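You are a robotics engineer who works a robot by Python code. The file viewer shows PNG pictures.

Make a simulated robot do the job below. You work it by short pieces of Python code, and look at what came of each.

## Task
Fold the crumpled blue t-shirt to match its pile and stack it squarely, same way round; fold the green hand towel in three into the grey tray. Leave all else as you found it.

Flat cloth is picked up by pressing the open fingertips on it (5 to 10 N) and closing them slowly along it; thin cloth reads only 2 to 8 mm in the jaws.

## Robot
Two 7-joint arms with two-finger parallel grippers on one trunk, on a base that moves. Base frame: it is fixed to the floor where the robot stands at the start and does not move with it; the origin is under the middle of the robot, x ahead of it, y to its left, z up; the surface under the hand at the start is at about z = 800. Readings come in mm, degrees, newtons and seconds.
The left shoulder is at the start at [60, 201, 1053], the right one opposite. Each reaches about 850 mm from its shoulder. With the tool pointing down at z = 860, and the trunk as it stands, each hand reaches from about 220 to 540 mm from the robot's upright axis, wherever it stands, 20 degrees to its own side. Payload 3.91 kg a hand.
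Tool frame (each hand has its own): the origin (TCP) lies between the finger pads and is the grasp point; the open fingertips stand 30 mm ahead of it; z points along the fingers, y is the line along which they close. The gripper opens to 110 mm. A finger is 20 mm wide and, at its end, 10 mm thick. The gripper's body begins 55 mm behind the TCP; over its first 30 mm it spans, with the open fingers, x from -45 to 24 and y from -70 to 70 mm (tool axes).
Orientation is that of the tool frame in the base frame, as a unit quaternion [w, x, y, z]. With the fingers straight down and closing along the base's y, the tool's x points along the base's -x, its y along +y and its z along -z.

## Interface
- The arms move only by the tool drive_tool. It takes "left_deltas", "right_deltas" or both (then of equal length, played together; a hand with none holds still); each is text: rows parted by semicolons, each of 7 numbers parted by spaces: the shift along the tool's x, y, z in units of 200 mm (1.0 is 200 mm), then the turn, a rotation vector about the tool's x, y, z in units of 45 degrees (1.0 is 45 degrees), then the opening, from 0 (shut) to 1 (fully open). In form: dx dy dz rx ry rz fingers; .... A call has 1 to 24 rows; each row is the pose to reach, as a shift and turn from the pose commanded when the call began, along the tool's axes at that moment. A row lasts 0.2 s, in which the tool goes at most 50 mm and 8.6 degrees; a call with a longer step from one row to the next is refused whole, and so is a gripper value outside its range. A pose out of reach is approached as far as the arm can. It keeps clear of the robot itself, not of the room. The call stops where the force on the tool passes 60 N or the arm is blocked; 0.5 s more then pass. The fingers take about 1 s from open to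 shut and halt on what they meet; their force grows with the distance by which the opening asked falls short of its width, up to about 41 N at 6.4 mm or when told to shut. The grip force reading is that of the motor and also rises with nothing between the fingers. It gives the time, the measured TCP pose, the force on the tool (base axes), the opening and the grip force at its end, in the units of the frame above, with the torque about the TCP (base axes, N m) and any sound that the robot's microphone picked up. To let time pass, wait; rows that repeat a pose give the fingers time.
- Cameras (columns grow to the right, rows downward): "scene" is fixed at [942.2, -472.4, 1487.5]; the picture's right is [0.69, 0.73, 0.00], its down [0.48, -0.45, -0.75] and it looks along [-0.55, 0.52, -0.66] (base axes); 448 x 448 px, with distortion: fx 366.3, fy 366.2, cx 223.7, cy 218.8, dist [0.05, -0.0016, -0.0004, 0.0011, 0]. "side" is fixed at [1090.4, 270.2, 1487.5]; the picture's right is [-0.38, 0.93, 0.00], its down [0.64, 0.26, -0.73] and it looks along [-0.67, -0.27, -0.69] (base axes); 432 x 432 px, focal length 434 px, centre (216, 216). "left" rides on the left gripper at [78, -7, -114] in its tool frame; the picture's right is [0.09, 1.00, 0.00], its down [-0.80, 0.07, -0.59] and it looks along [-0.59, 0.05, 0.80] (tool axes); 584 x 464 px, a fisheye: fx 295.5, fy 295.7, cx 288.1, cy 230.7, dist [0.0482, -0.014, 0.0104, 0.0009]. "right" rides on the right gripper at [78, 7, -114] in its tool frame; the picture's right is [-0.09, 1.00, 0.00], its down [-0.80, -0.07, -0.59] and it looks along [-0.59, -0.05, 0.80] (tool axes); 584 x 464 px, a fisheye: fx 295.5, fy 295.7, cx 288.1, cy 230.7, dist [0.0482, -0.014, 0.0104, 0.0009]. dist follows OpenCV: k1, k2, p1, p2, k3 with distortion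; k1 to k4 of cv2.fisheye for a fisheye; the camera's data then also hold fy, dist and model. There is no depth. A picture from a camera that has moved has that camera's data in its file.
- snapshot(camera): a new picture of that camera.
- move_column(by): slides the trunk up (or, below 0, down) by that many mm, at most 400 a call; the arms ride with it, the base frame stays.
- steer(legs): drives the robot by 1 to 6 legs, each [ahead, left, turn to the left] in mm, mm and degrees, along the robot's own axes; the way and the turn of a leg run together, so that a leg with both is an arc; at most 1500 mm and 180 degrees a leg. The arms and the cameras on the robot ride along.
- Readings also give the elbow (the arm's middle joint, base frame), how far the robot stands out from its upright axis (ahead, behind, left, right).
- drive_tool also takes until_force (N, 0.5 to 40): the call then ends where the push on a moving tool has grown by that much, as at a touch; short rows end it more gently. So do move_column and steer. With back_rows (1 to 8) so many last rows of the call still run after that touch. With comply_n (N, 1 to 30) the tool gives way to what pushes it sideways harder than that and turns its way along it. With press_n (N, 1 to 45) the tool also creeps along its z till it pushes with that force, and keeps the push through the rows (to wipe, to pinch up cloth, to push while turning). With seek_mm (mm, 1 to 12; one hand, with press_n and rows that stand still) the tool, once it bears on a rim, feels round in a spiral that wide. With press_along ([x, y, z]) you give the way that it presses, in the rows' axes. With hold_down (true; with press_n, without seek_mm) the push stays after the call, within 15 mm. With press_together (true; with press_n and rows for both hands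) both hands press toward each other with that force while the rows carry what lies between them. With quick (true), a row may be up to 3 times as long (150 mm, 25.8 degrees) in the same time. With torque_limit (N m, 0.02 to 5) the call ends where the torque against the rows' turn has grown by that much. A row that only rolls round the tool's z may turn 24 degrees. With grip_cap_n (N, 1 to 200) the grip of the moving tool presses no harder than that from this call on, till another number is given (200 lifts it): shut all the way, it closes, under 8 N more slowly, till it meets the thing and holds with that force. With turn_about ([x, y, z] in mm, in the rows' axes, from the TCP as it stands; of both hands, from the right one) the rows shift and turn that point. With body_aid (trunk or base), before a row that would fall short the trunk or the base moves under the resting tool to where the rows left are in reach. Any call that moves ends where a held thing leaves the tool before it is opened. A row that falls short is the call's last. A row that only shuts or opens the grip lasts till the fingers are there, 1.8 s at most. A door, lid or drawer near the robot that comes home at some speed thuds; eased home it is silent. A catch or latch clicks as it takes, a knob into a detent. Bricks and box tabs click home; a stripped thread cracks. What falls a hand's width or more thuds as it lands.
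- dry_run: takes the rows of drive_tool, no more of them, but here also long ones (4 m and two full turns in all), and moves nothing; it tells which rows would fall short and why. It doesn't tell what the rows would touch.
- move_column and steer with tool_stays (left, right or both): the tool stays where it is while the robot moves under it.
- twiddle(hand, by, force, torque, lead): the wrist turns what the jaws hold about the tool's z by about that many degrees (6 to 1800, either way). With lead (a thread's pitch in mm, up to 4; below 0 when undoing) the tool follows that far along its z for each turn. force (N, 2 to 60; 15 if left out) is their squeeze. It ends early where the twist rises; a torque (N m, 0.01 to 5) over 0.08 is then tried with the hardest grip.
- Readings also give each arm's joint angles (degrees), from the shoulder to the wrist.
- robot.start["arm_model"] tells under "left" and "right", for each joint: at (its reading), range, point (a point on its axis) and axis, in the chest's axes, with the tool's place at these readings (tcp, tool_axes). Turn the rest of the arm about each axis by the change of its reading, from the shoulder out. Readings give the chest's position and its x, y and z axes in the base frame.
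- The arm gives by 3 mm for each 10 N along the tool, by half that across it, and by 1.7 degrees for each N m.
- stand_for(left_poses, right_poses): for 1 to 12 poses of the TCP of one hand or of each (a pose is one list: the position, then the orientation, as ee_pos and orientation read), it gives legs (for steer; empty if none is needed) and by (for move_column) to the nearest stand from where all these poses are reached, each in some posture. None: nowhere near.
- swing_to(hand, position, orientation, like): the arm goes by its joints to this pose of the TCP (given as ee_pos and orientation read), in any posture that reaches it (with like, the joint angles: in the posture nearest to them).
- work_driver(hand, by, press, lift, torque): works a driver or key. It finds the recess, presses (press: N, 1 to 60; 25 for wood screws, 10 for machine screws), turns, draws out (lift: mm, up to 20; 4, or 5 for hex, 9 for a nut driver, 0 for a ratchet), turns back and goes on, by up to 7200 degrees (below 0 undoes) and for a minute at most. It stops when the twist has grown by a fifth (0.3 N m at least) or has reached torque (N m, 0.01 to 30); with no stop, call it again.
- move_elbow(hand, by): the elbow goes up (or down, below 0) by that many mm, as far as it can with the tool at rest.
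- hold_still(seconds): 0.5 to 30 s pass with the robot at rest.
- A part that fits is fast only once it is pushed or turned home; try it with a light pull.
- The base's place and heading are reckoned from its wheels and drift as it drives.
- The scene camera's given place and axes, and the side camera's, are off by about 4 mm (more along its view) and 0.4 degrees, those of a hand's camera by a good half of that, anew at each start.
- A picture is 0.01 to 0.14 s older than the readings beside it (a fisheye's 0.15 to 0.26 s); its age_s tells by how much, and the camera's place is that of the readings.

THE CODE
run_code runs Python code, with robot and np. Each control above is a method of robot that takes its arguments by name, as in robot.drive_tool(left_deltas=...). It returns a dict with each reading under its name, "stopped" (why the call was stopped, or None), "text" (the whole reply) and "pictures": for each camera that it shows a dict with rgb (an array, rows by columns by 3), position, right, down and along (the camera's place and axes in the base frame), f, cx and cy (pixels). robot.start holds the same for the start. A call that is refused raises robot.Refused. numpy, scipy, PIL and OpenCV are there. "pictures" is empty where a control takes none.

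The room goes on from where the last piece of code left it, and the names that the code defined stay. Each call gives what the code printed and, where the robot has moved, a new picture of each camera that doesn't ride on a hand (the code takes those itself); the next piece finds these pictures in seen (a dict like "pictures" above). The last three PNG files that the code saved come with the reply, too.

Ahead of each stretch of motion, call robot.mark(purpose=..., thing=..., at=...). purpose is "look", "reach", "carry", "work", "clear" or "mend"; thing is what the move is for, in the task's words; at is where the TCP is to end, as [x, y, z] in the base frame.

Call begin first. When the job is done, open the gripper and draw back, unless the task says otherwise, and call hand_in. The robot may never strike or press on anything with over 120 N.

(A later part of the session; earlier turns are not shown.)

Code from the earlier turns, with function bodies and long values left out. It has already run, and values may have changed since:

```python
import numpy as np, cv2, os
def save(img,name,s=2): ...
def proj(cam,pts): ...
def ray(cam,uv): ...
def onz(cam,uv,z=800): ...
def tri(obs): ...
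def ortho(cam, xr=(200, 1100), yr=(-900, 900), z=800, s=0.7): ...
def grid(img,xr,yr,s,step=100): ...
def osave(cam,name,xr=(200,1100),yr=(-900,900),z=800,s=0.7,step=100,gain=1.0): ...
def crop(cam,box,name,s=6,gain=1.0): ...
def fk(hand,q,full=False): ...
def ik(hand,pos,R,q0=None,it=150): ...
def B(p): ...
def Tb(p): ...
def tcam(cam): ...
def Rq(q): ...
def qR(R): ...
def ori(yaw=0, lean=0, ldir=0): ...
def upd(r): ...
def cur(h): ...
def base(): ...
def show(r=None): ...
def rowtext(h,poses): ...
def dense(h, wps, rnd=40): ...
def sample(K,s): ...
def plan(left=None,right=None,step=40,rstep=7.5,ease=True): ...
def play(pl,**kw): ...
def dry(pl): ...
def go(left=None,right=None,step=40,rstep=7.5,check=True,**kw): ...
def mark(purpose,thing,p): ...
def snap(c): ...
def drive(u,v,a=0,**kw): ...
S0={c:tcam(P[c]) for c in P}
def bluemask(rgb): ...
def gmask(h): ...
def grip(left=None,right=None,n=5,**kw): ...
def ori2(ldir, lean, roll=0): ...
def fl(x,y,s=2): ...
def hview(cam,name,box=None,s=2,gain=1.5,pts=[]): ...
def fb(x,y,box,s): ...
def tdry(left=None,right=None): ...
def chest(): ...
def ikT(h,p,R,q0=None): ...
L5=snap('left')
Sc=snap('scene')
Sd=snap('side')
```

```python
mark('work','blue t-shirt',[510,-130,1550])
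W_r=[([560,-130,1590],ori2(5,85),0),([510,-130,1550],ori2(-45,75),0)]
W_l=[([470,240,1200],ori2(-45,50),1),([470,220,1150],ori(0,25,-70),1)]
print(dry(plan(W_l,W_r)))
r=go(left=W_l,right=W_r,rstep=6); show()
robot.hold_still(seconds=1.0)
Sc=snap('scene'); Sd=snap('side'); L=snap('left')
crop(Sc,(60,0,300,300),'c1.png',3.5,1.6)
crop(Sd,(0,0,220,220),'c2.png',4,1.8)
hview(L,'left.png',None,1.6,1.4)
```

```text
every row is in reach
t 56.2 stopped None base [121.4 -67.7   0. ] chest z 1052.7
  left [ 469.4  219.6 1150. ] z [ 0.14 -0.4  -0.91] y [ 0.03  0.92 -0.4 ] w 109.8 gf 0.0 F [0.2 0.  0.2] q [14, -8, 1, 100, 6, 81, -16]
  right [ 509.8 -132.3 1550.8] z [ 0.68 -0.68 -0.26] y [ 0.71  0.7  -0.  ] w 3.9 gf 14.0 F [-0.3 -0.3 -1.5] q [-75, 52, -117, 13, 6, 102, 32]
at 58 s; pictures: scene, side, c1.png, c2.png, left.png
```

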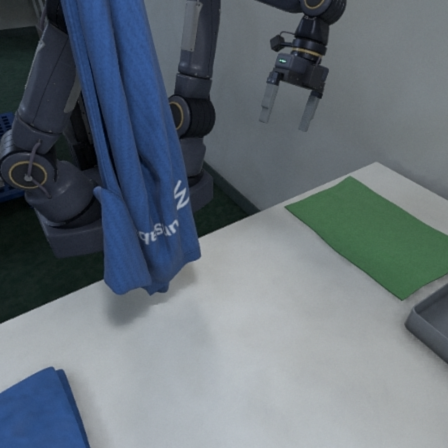

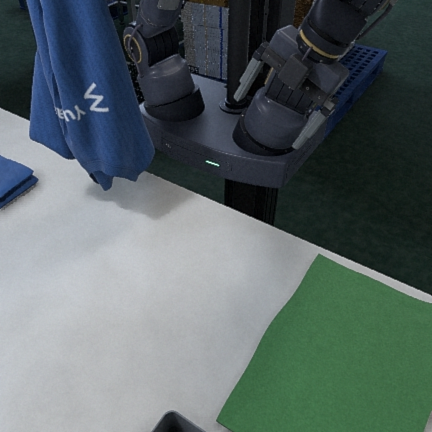

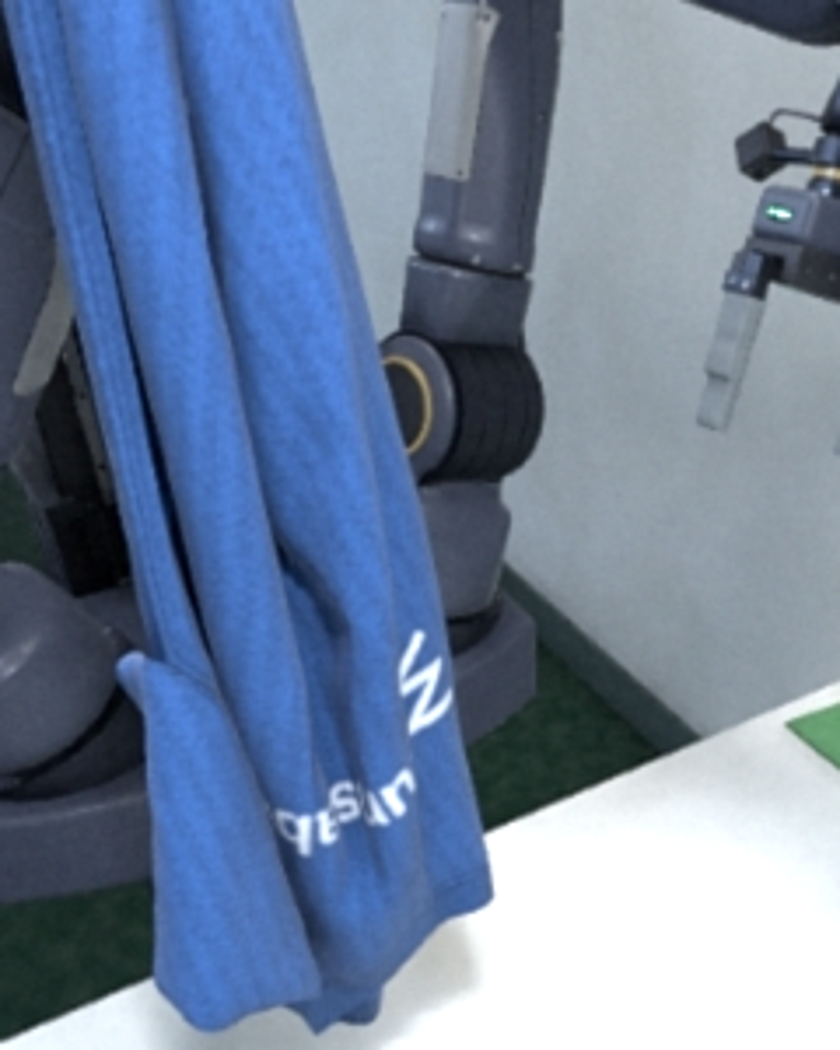

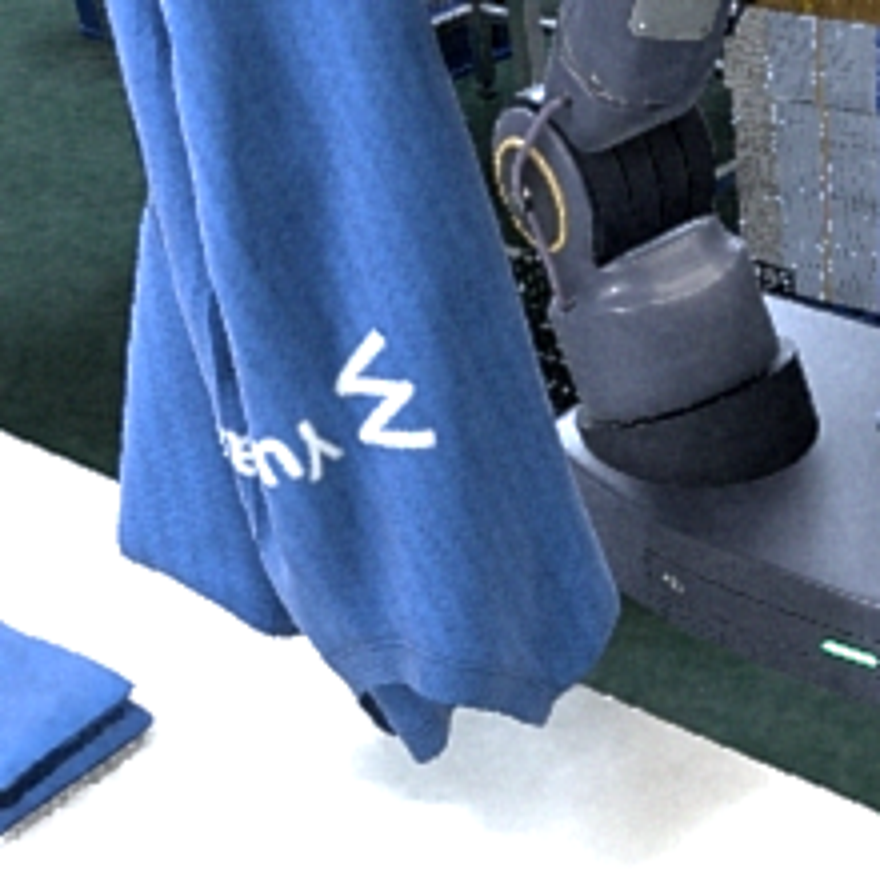

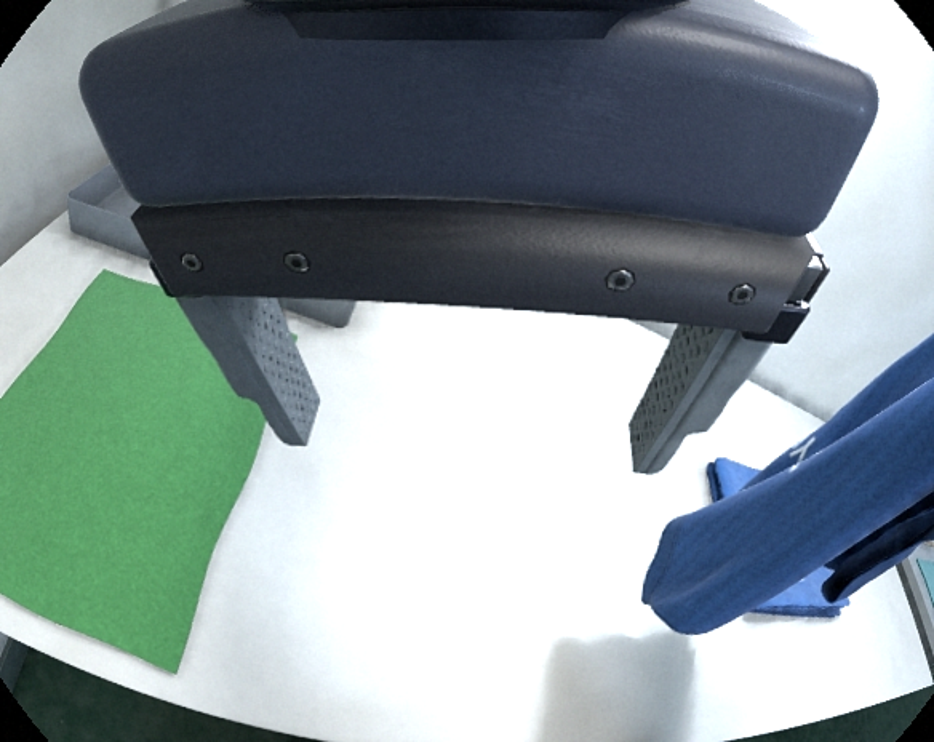

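```python
mark('work','blue t-shirt',[850,-40,980])
W_r=[([510,-115,1470],ori(-45,68,-35),0),([660,-85,1300],ori(-50,55,-10),0),([800,-55,1120],ori(-55,45,5),0),([850,-40,980],ori(-55,35,10),0)]
print(dry(plan(None,W_r)))
r=go(right=W_r,step=35); show()
Sc=snap('scene'); Sd=snap('side'); L=snap('left')
crop(Sc,(80,130,380,430),'c1.png',3.5,1.5)
crop(Sd,(0,100,250,350),'c2.png',4,1.5)
hview(L,'left.png',(250,150,584,464),3,1.4)
```

```text
every row is in reach
t 64.2 stopped None base [121.4 -67.7   0. ] chest z 1052.7
  left [ 469.8  220.  1150.3] z [ 0.14 -0.4  -0.91] y [ 0.03  0.92 -0.4 ] w 109.8 gf 0.2 F [0.2 0.1 0. ] q [14, -8, 1, 100, 6, 81, -16]
  right [851.3 -40.3 980.8] z [ 0.57  0.09 -0.82] y [0.66 0.54 0.52] w 3.6 gf 13.7 F [-0.1 -0.2  0.1] q [-35, 69, -34, 47, 7, 40, 74]
at 65 s; pictures: scene, side, c1.png, c2.png, left.png
```

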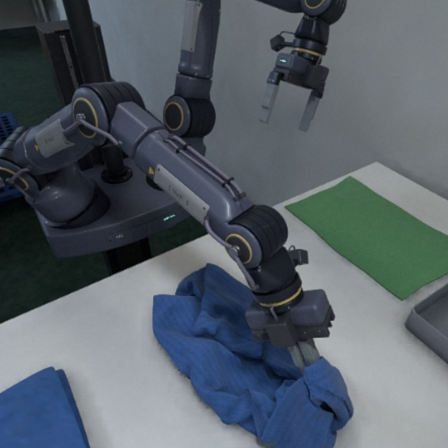

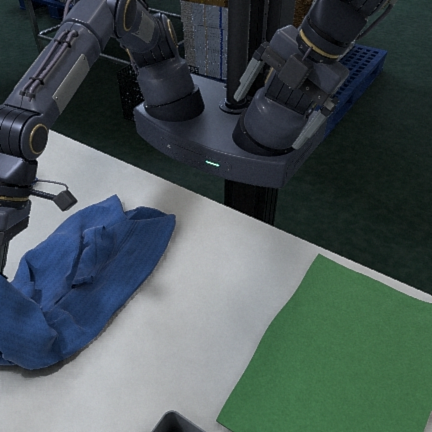

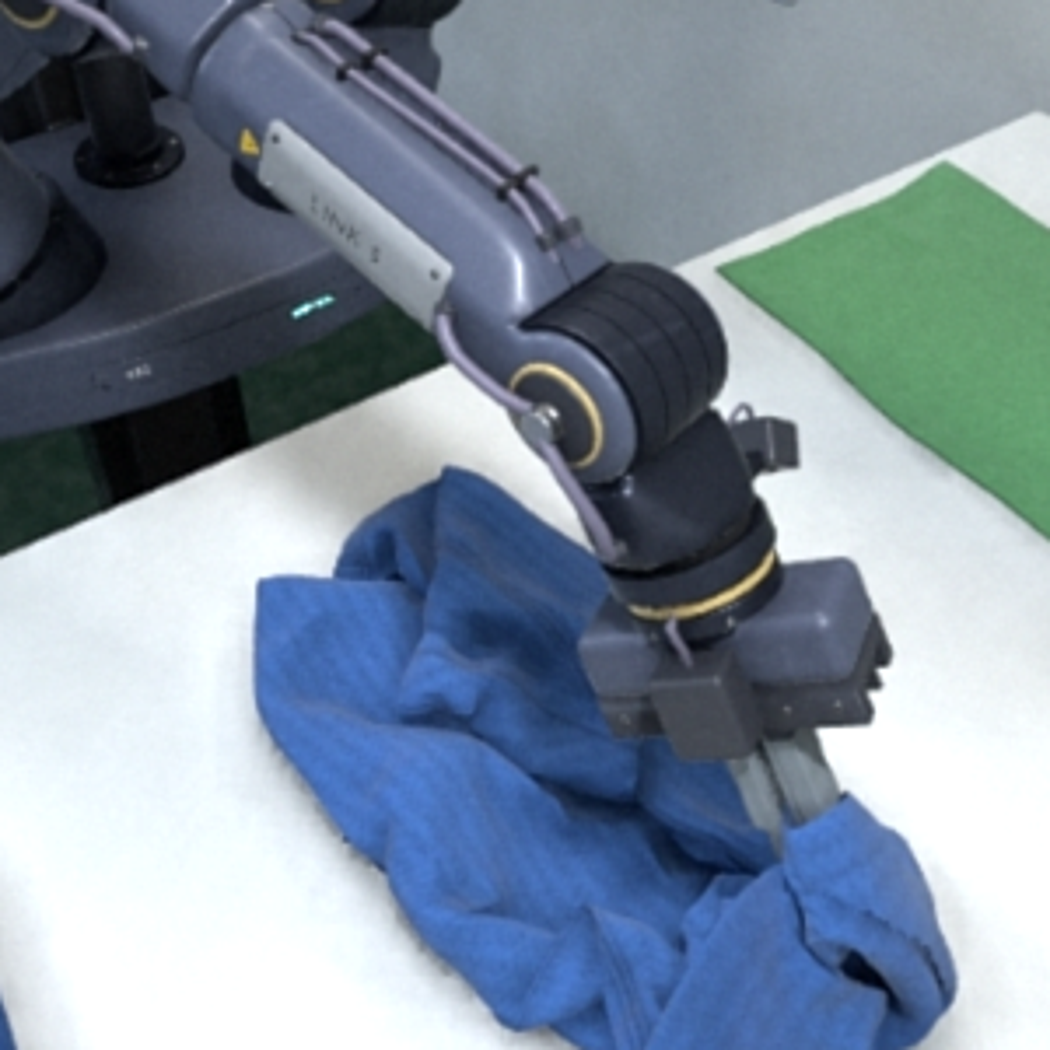

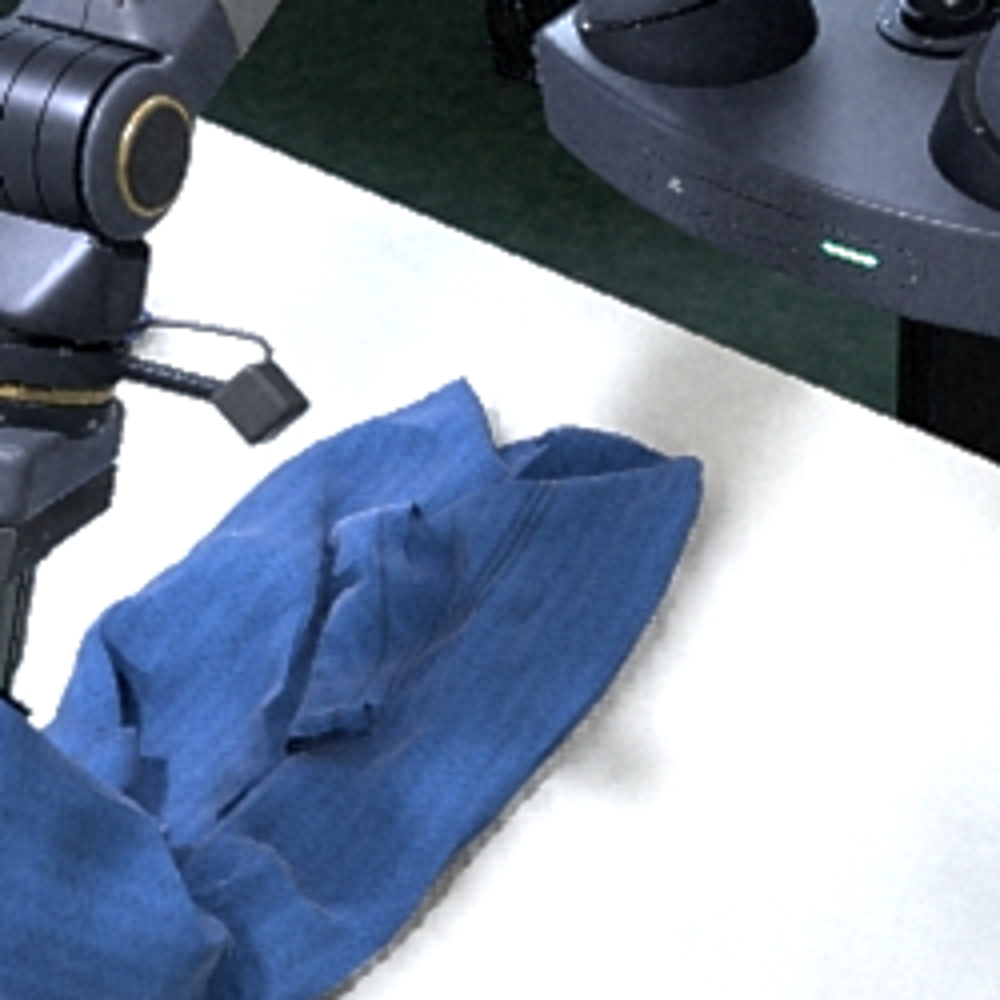

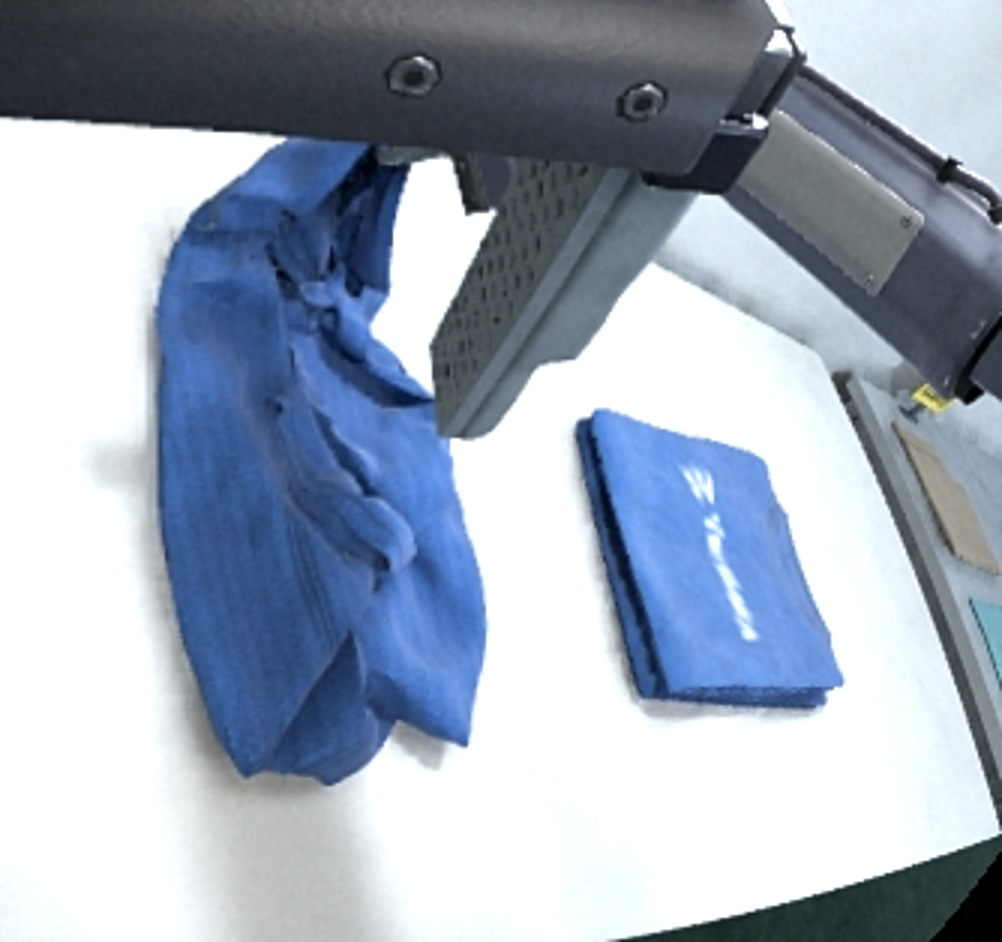

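```python
p,R=cur('right')
mark('clear','blue t-shirt',p-70*R[:,2])
r=go(right=[(p+[10,0,-50],R,0),(p+[10,0,-55],R,0.5),(p-50*R[:,2],R,0.7)],step=30)
mark('reach','blue t-shirt',[500,-230,1010])
r=go(right=[([700,-130,1060],ori(-35,20,0),0.7),([500,-230,1010],ori(0,5,60),0.8)],
     left=[([470,130,1090],ori(0,15,-70),0.9),([500,20,1010],ori(0,5,-60),0.8)],step=42); show()
C=snap('right'); L=snap('left'); Sc=snap('scene'); Sd=snap('side')
hview(L,'left.png',(120,170,500,464),3,1.7)
hview(C,'right.png',(60,170,440,464),3,1.7)
osave(L,'o.png',xr=(400,750),yr=(-280,100),z=825,s=2.8,step=50,gain=1.7)
```

```text
t 70.3 stopped None base [121.4 -67.7   0. ] chest z 1052.4
  left [ 500.    21.3 1009.4] z [ 0.04 -0.07 -1.  ] y [ 0.    1.   -0.07] w 87.8 gf 0.1 F [0.  0.  0.2] q [-7, 18, 21, 113, -26, 58, 43]
  right [ 500.9 -231.2 1010. ] z [ 0.04  0.08 -1.  ] y [-0.    1.    0.08] w 88.2 gf 0.0 F [-0.2 -0.9 -0.2] q [-41, 13, -30, 116, -12, 54, 18]
at 70 s; pictures: scene, side, left.png, right.png, o.png
```

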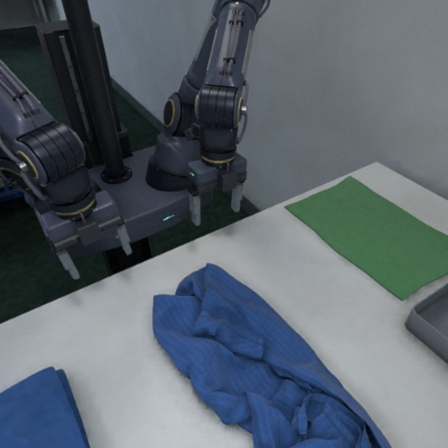

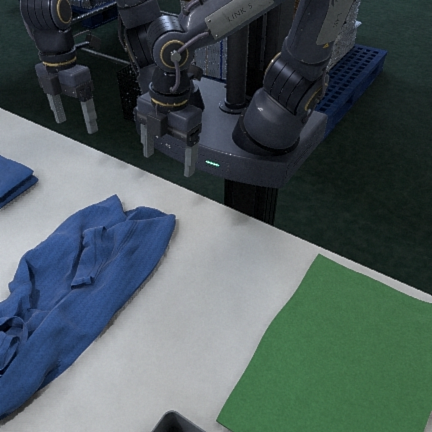

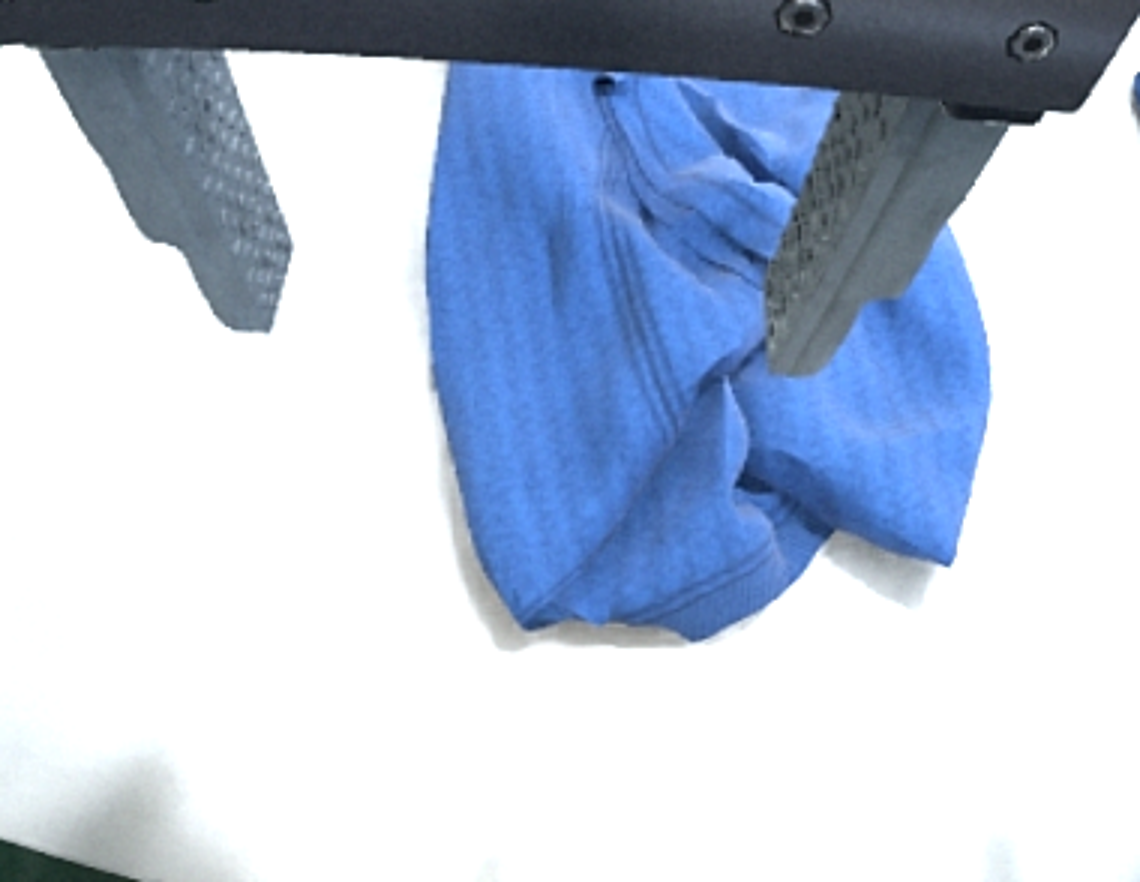

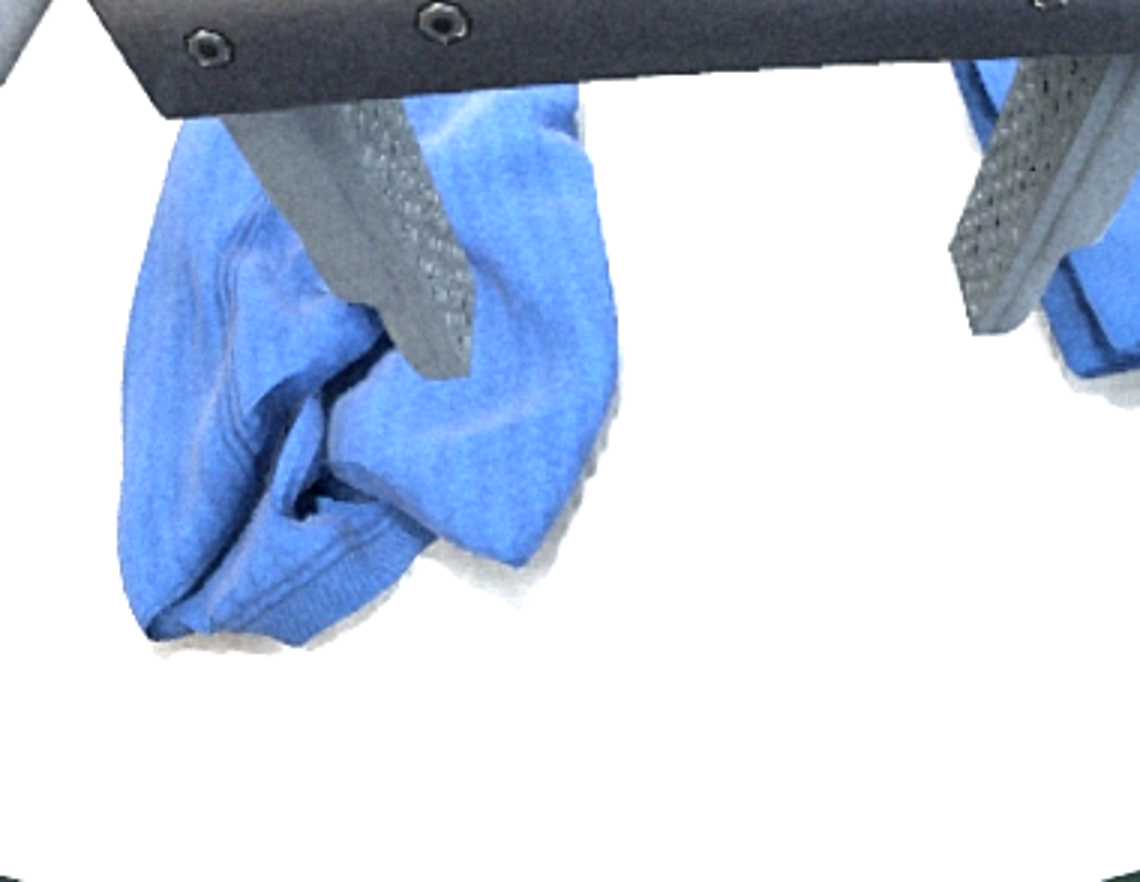

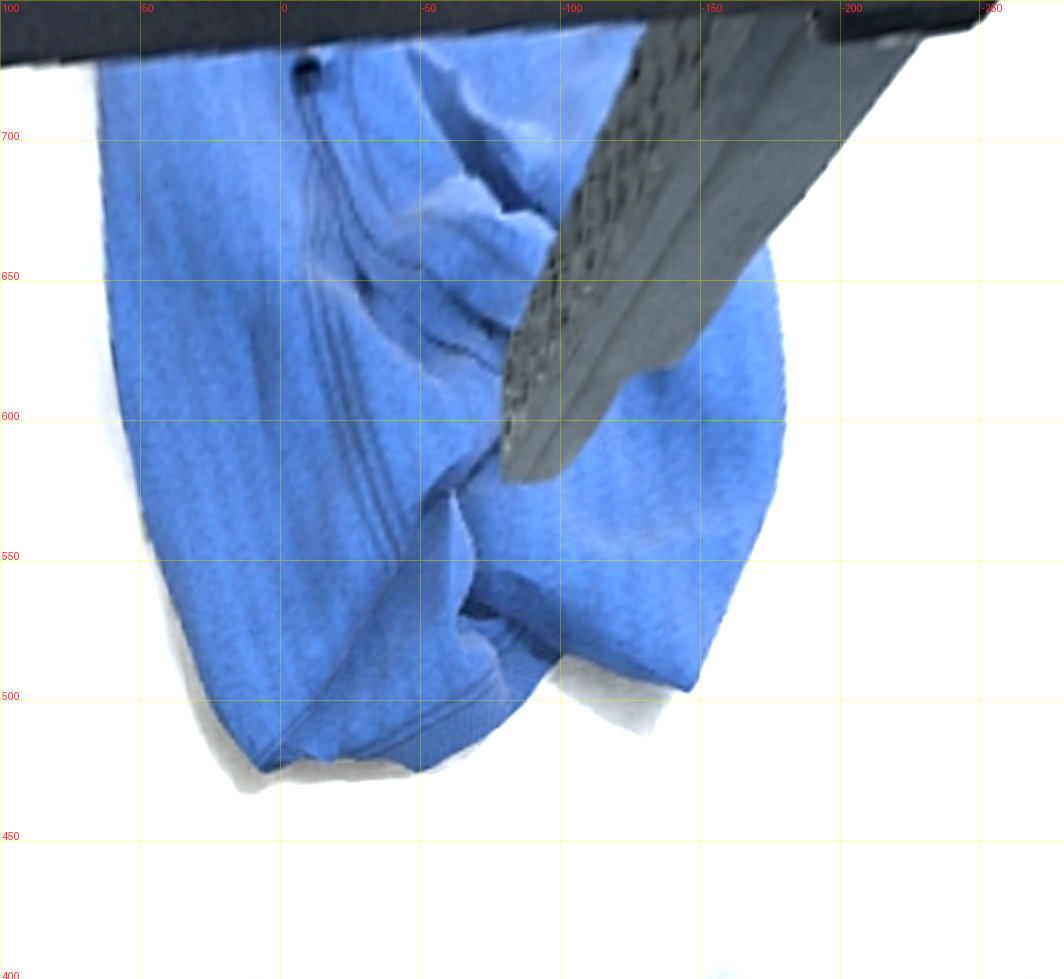

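```python
fL=lambda x,y: fb(x,y,(120,170),3); fC=lambda x,y: fb(x,y,(60,170),3)
for nm,a,b in [('L corner',(525,628),(150,636)),('R corner',(950,566),(520,567)),('collar',(697,641),(300,646)),('seam end',(668,437),(252,472)),('mid tip',(726,378),(318,397)),('collar R',(833,532),(436,541)),('Rflap bend',(770,462),(340,462)),('small',(598,623),(205,632))]:
    p,e=tri([(L,fL(*a)),(C,fC(*b))]); print(nm,p.round(0),e,proj(Sc,p).round(0),proj(Sd,p).round(0))
crop(Sc,(140,250,310,420),'c1.png',6.5,1.7)
crop(Sd,(10,180,190,340),'c2.png',6.5,1.9)
hview(C,'c3.png',(90,200,280,400),5.5,1.6)
```

```text
L corner [477.   6. 811.] [0.0, 0.0] [207. 262.] [175. 218.]
R corner [ 504. -150.  818.] [0.9, 0.9] [153. 296.] [114. 198.]
collar [479. -57. 799.] [0.3, 0.3] [186. 276.] [153. 212.]
seam end [546. -39. 823.] [2.7, 2.7] [206. 285.] [139. 225.]
mid tip [577. -63. 819.] [0.3, 0.3] [203. 301.] [121. 230.]
collar R [ 522. -111.  799.] [1.6, 1.6] [173. 299.] [123. 214.]
Rflap bend [544. -79. 822.] [1.8, 1.8] [190. 293.] [126. 218.]
small [481. -19. 809.] [0.4, 0.4] [199. 268.] [165. 216.]
at 70 s; pictures: c1.png, c2.png, c3.png
```

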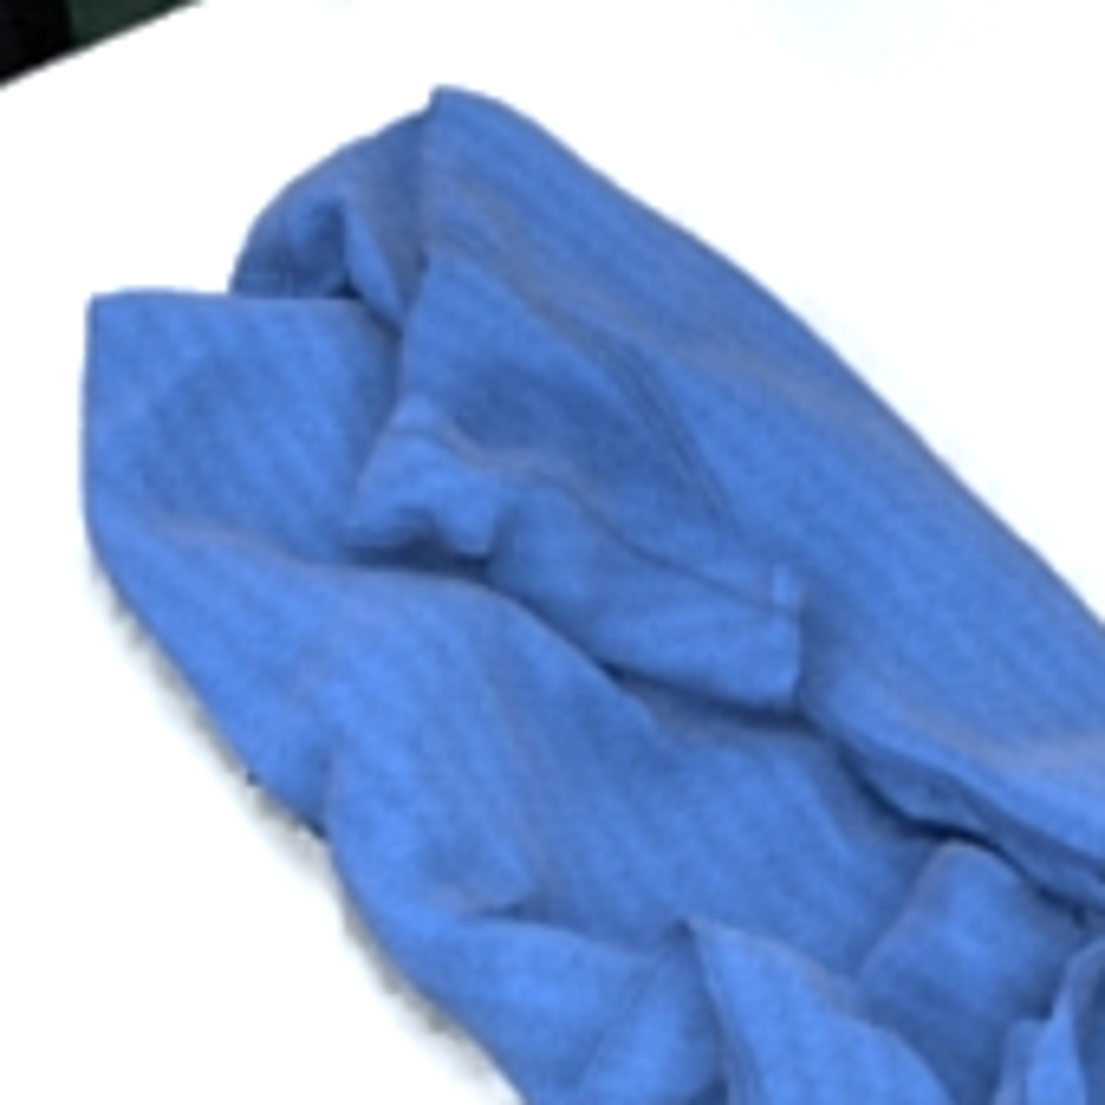

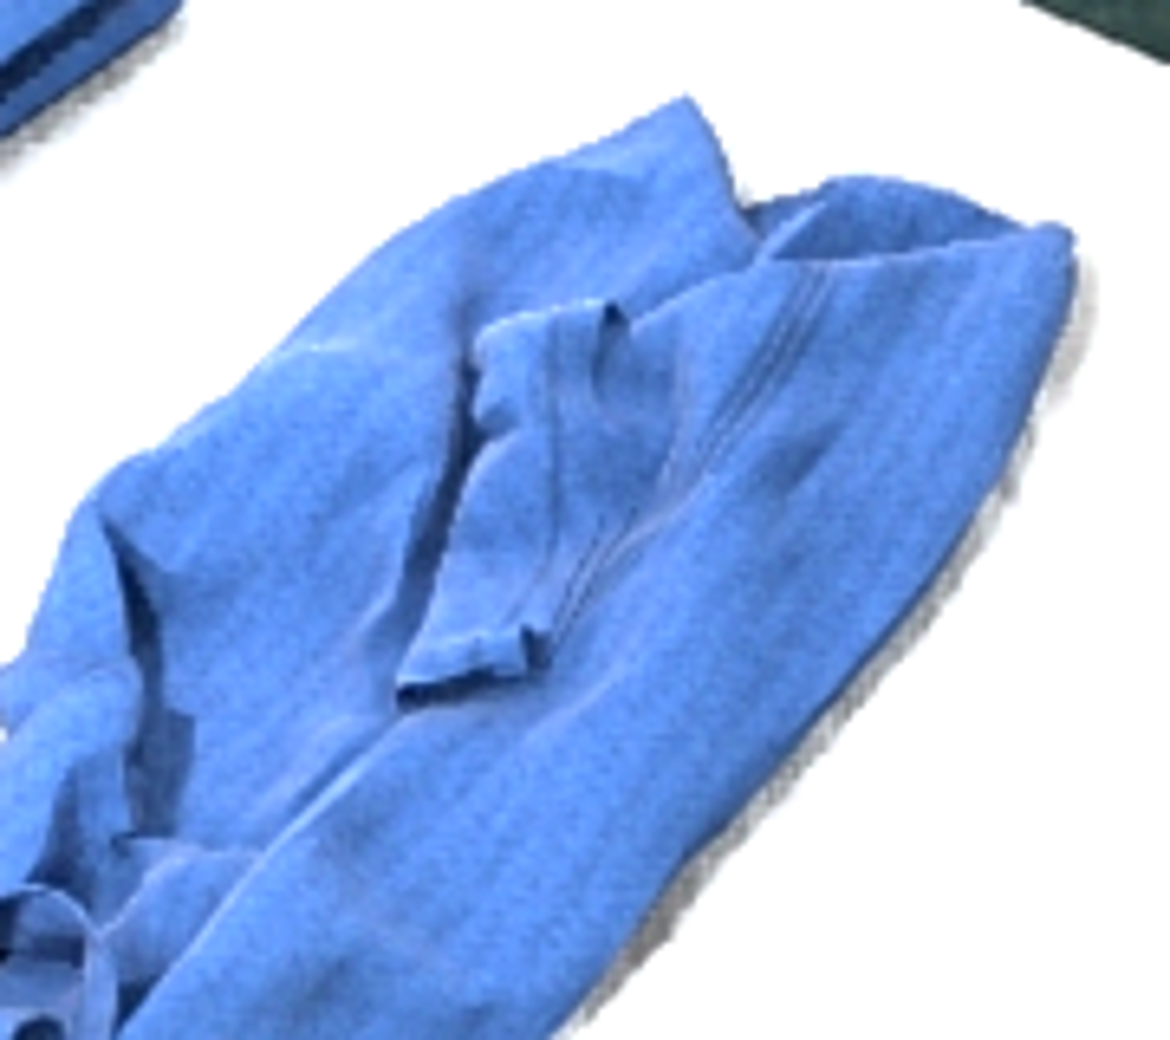

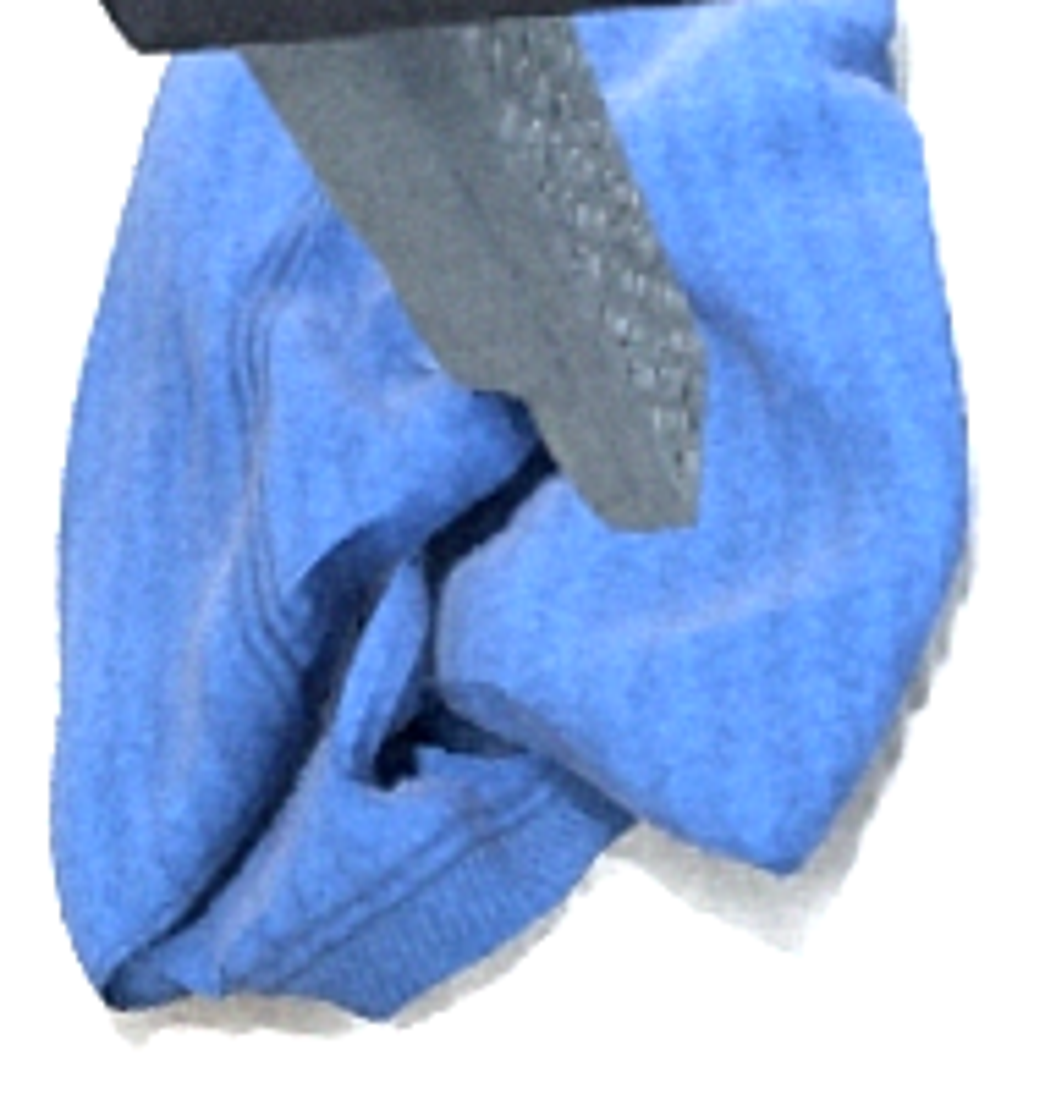

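```python
yd=np.array([np.cos(np.radians(57)),np.sin(np.radians(57)),0])
Rs=ori(-33,28,57)
edge=np.array([538,-33,821.])
def tcp_for_tip(tip,R,w,side=-1):
    # TCP so that the inner tip edge of the finger on 'side' of y stands at tip
    return np.asarray(tip,float)-30*R[:,2]-side*w/2*R[:,1]
tip0=edge-14*yd; tip0[2]=850
pre=tcp_for_tip(tip0,Rs,45)
print(pre)
mark('reach','blue t-shirt',pre)
r=go(left=[(pre+[0,0,50],Rs,0.41),(pre,Rs,0.41)],right=[([520,-360,1010],ori(30,0,0),0.7),([520,-365,1010],ori(35,0,0),0.7)],step=35); show()
L6=snap('left'); C6=snap('right')
hview(L6,'left.png',(150,170,450,464),3.5,1.9,pts=[edge,[546,-39,823],[477,6,811]])
hview(C6,'right.png',None,2,1.6,pts=[edge])
```

```text
[533.52425115 -39.89204884 887.05153795]
t 73.2 stopped None base [121.4 -67.7   0. ] chest z 1052.9
  left [533.5 -40.  887.2] z [ 0.25  0.39 -0.88] y [0.48 0.74 0.47] w 44.8 gf 0.0 F [-0.1 -0.1  0.3] q [-29, 51, 14, 107, -63, 64, 54]
  right [ 520.4 -364.  1009.6] z [-0.01  0.   -1.  ] y [-0.58  0.82  0.  ] w 77.1 gf 0.0 F [-0.5 -0.4 -0.3] q [-22, 12, -32, 108, -16, 60, -36]
at 73 s; pictures: scene, side, left.png, right.png
```

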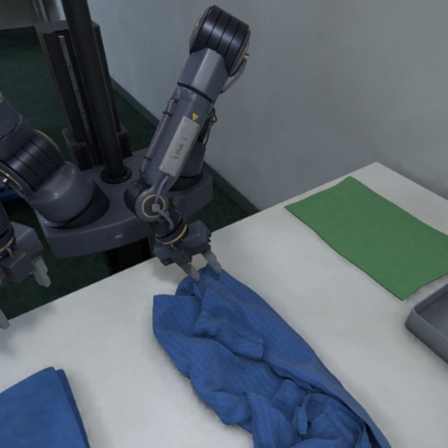

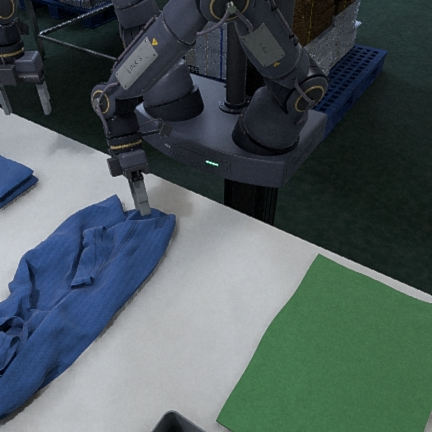

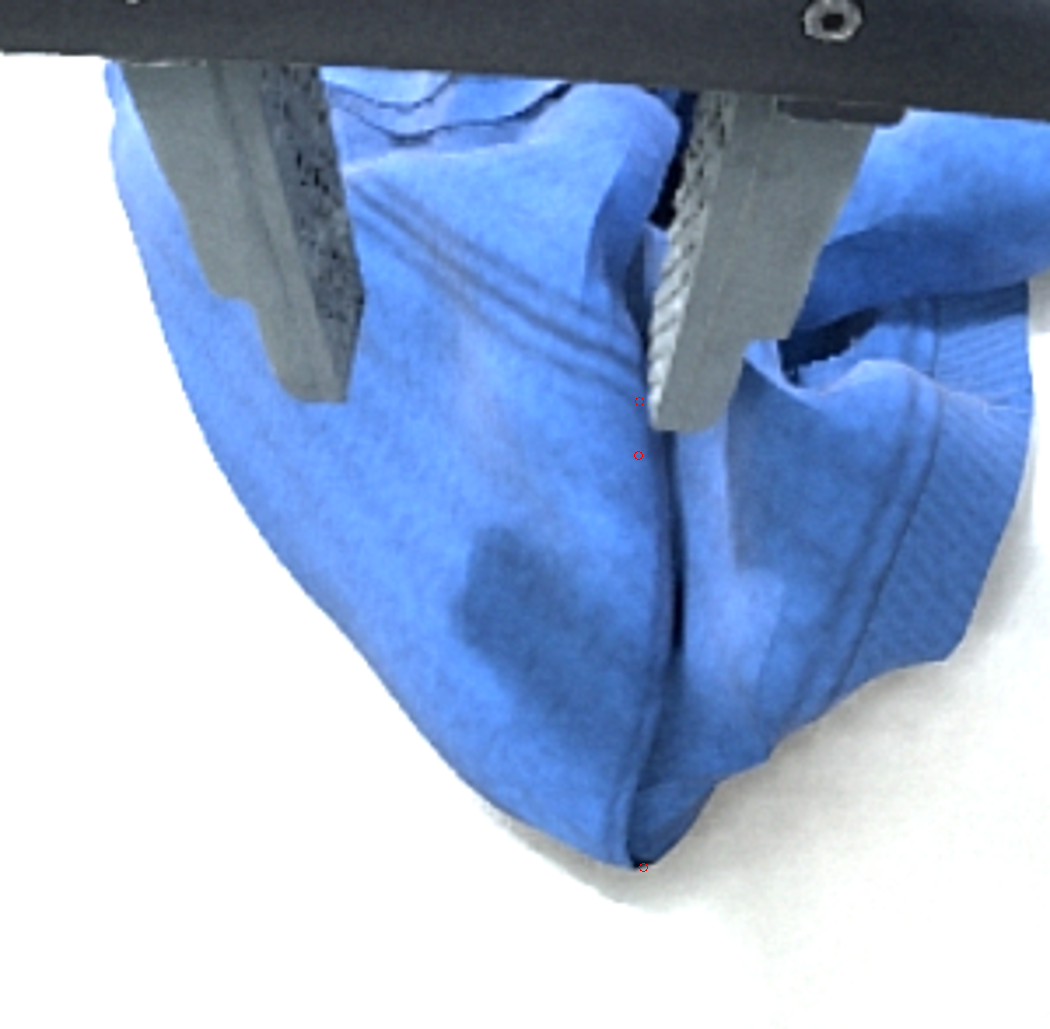

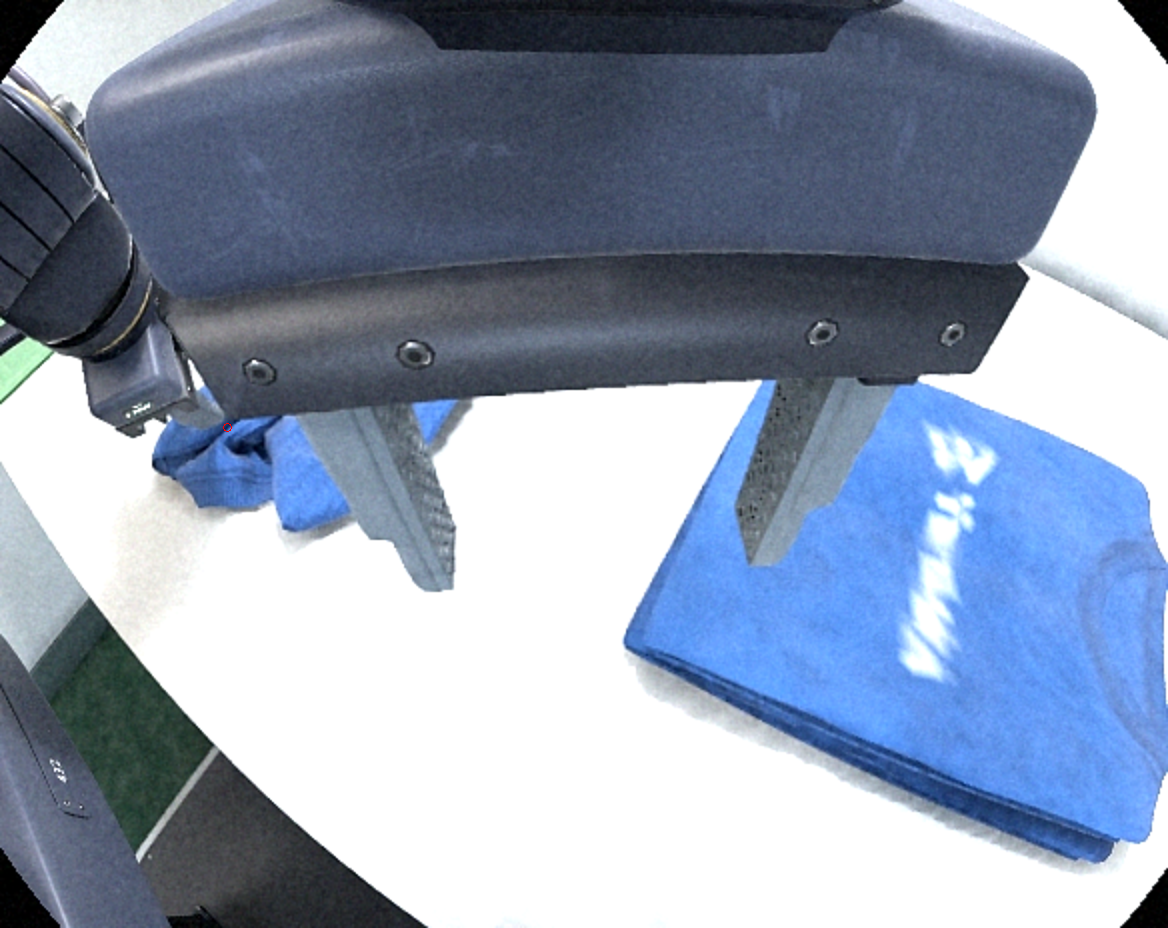

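```python
f6=lambda x,y: fb(x,y,(150,170),3.5)
print(tri([(L6,f6(642,378)),(L,fL(668,437))]),tri([(L6,f6(642,378)),(C,fC(252,472))]), tri([(L6,f6(655,228)),(L,fL(726,378)),(C,fC(318,397))]))
t1=edge-9*yd; t1[2]=811
t2=edge+8*yd; t2[2]=810
mark('reach','blue t-shirt',tcp_for_tip(t2,Rs,45))
r=go(left=[(tcp_for_tip(t1,Rs,45),Rs,0.41),(tcp_for_tip(t2,Rs,45),Rs,0.41)],step=12); show()
L7=snap('left')
hview(L7,'left.png',(150,170,450,464),3.5,1.9)
```

```text
(array([551.18158424, -41.10165154, 819.93130409]), [1.2, 1.2]) (array([542.13226518, -43.09434934, 830.41122231]), [2.3, 2.3]) (array([577.07854737, -63.07975199, 821.18997252]), [1.9, 0.6, 1.5])
t 74.8 stopped None base [121.4 -67.7   0. ] chest z 1052.5
  left [545.9 -21.3 847. ] z [ 0.26  0.4  -0.88] y [0.48 0.74 0.48] w 44.8 gf 0.1 F [-0.3 -0.3  0.4] q [-26, 56, 11, 107, -70, 60, 57]
  right [ 520.4 -364.4 1009.6] z [-0.01  0.   -1.  ] y [-0.58  0.82  0.  ] w 77.1 gf 0.0 F [-0.3 -0.4  0.2] q [-22, 12, -32, 108, -16, 60, -36]
at 75 s; pictures: scene, side, left.png
```

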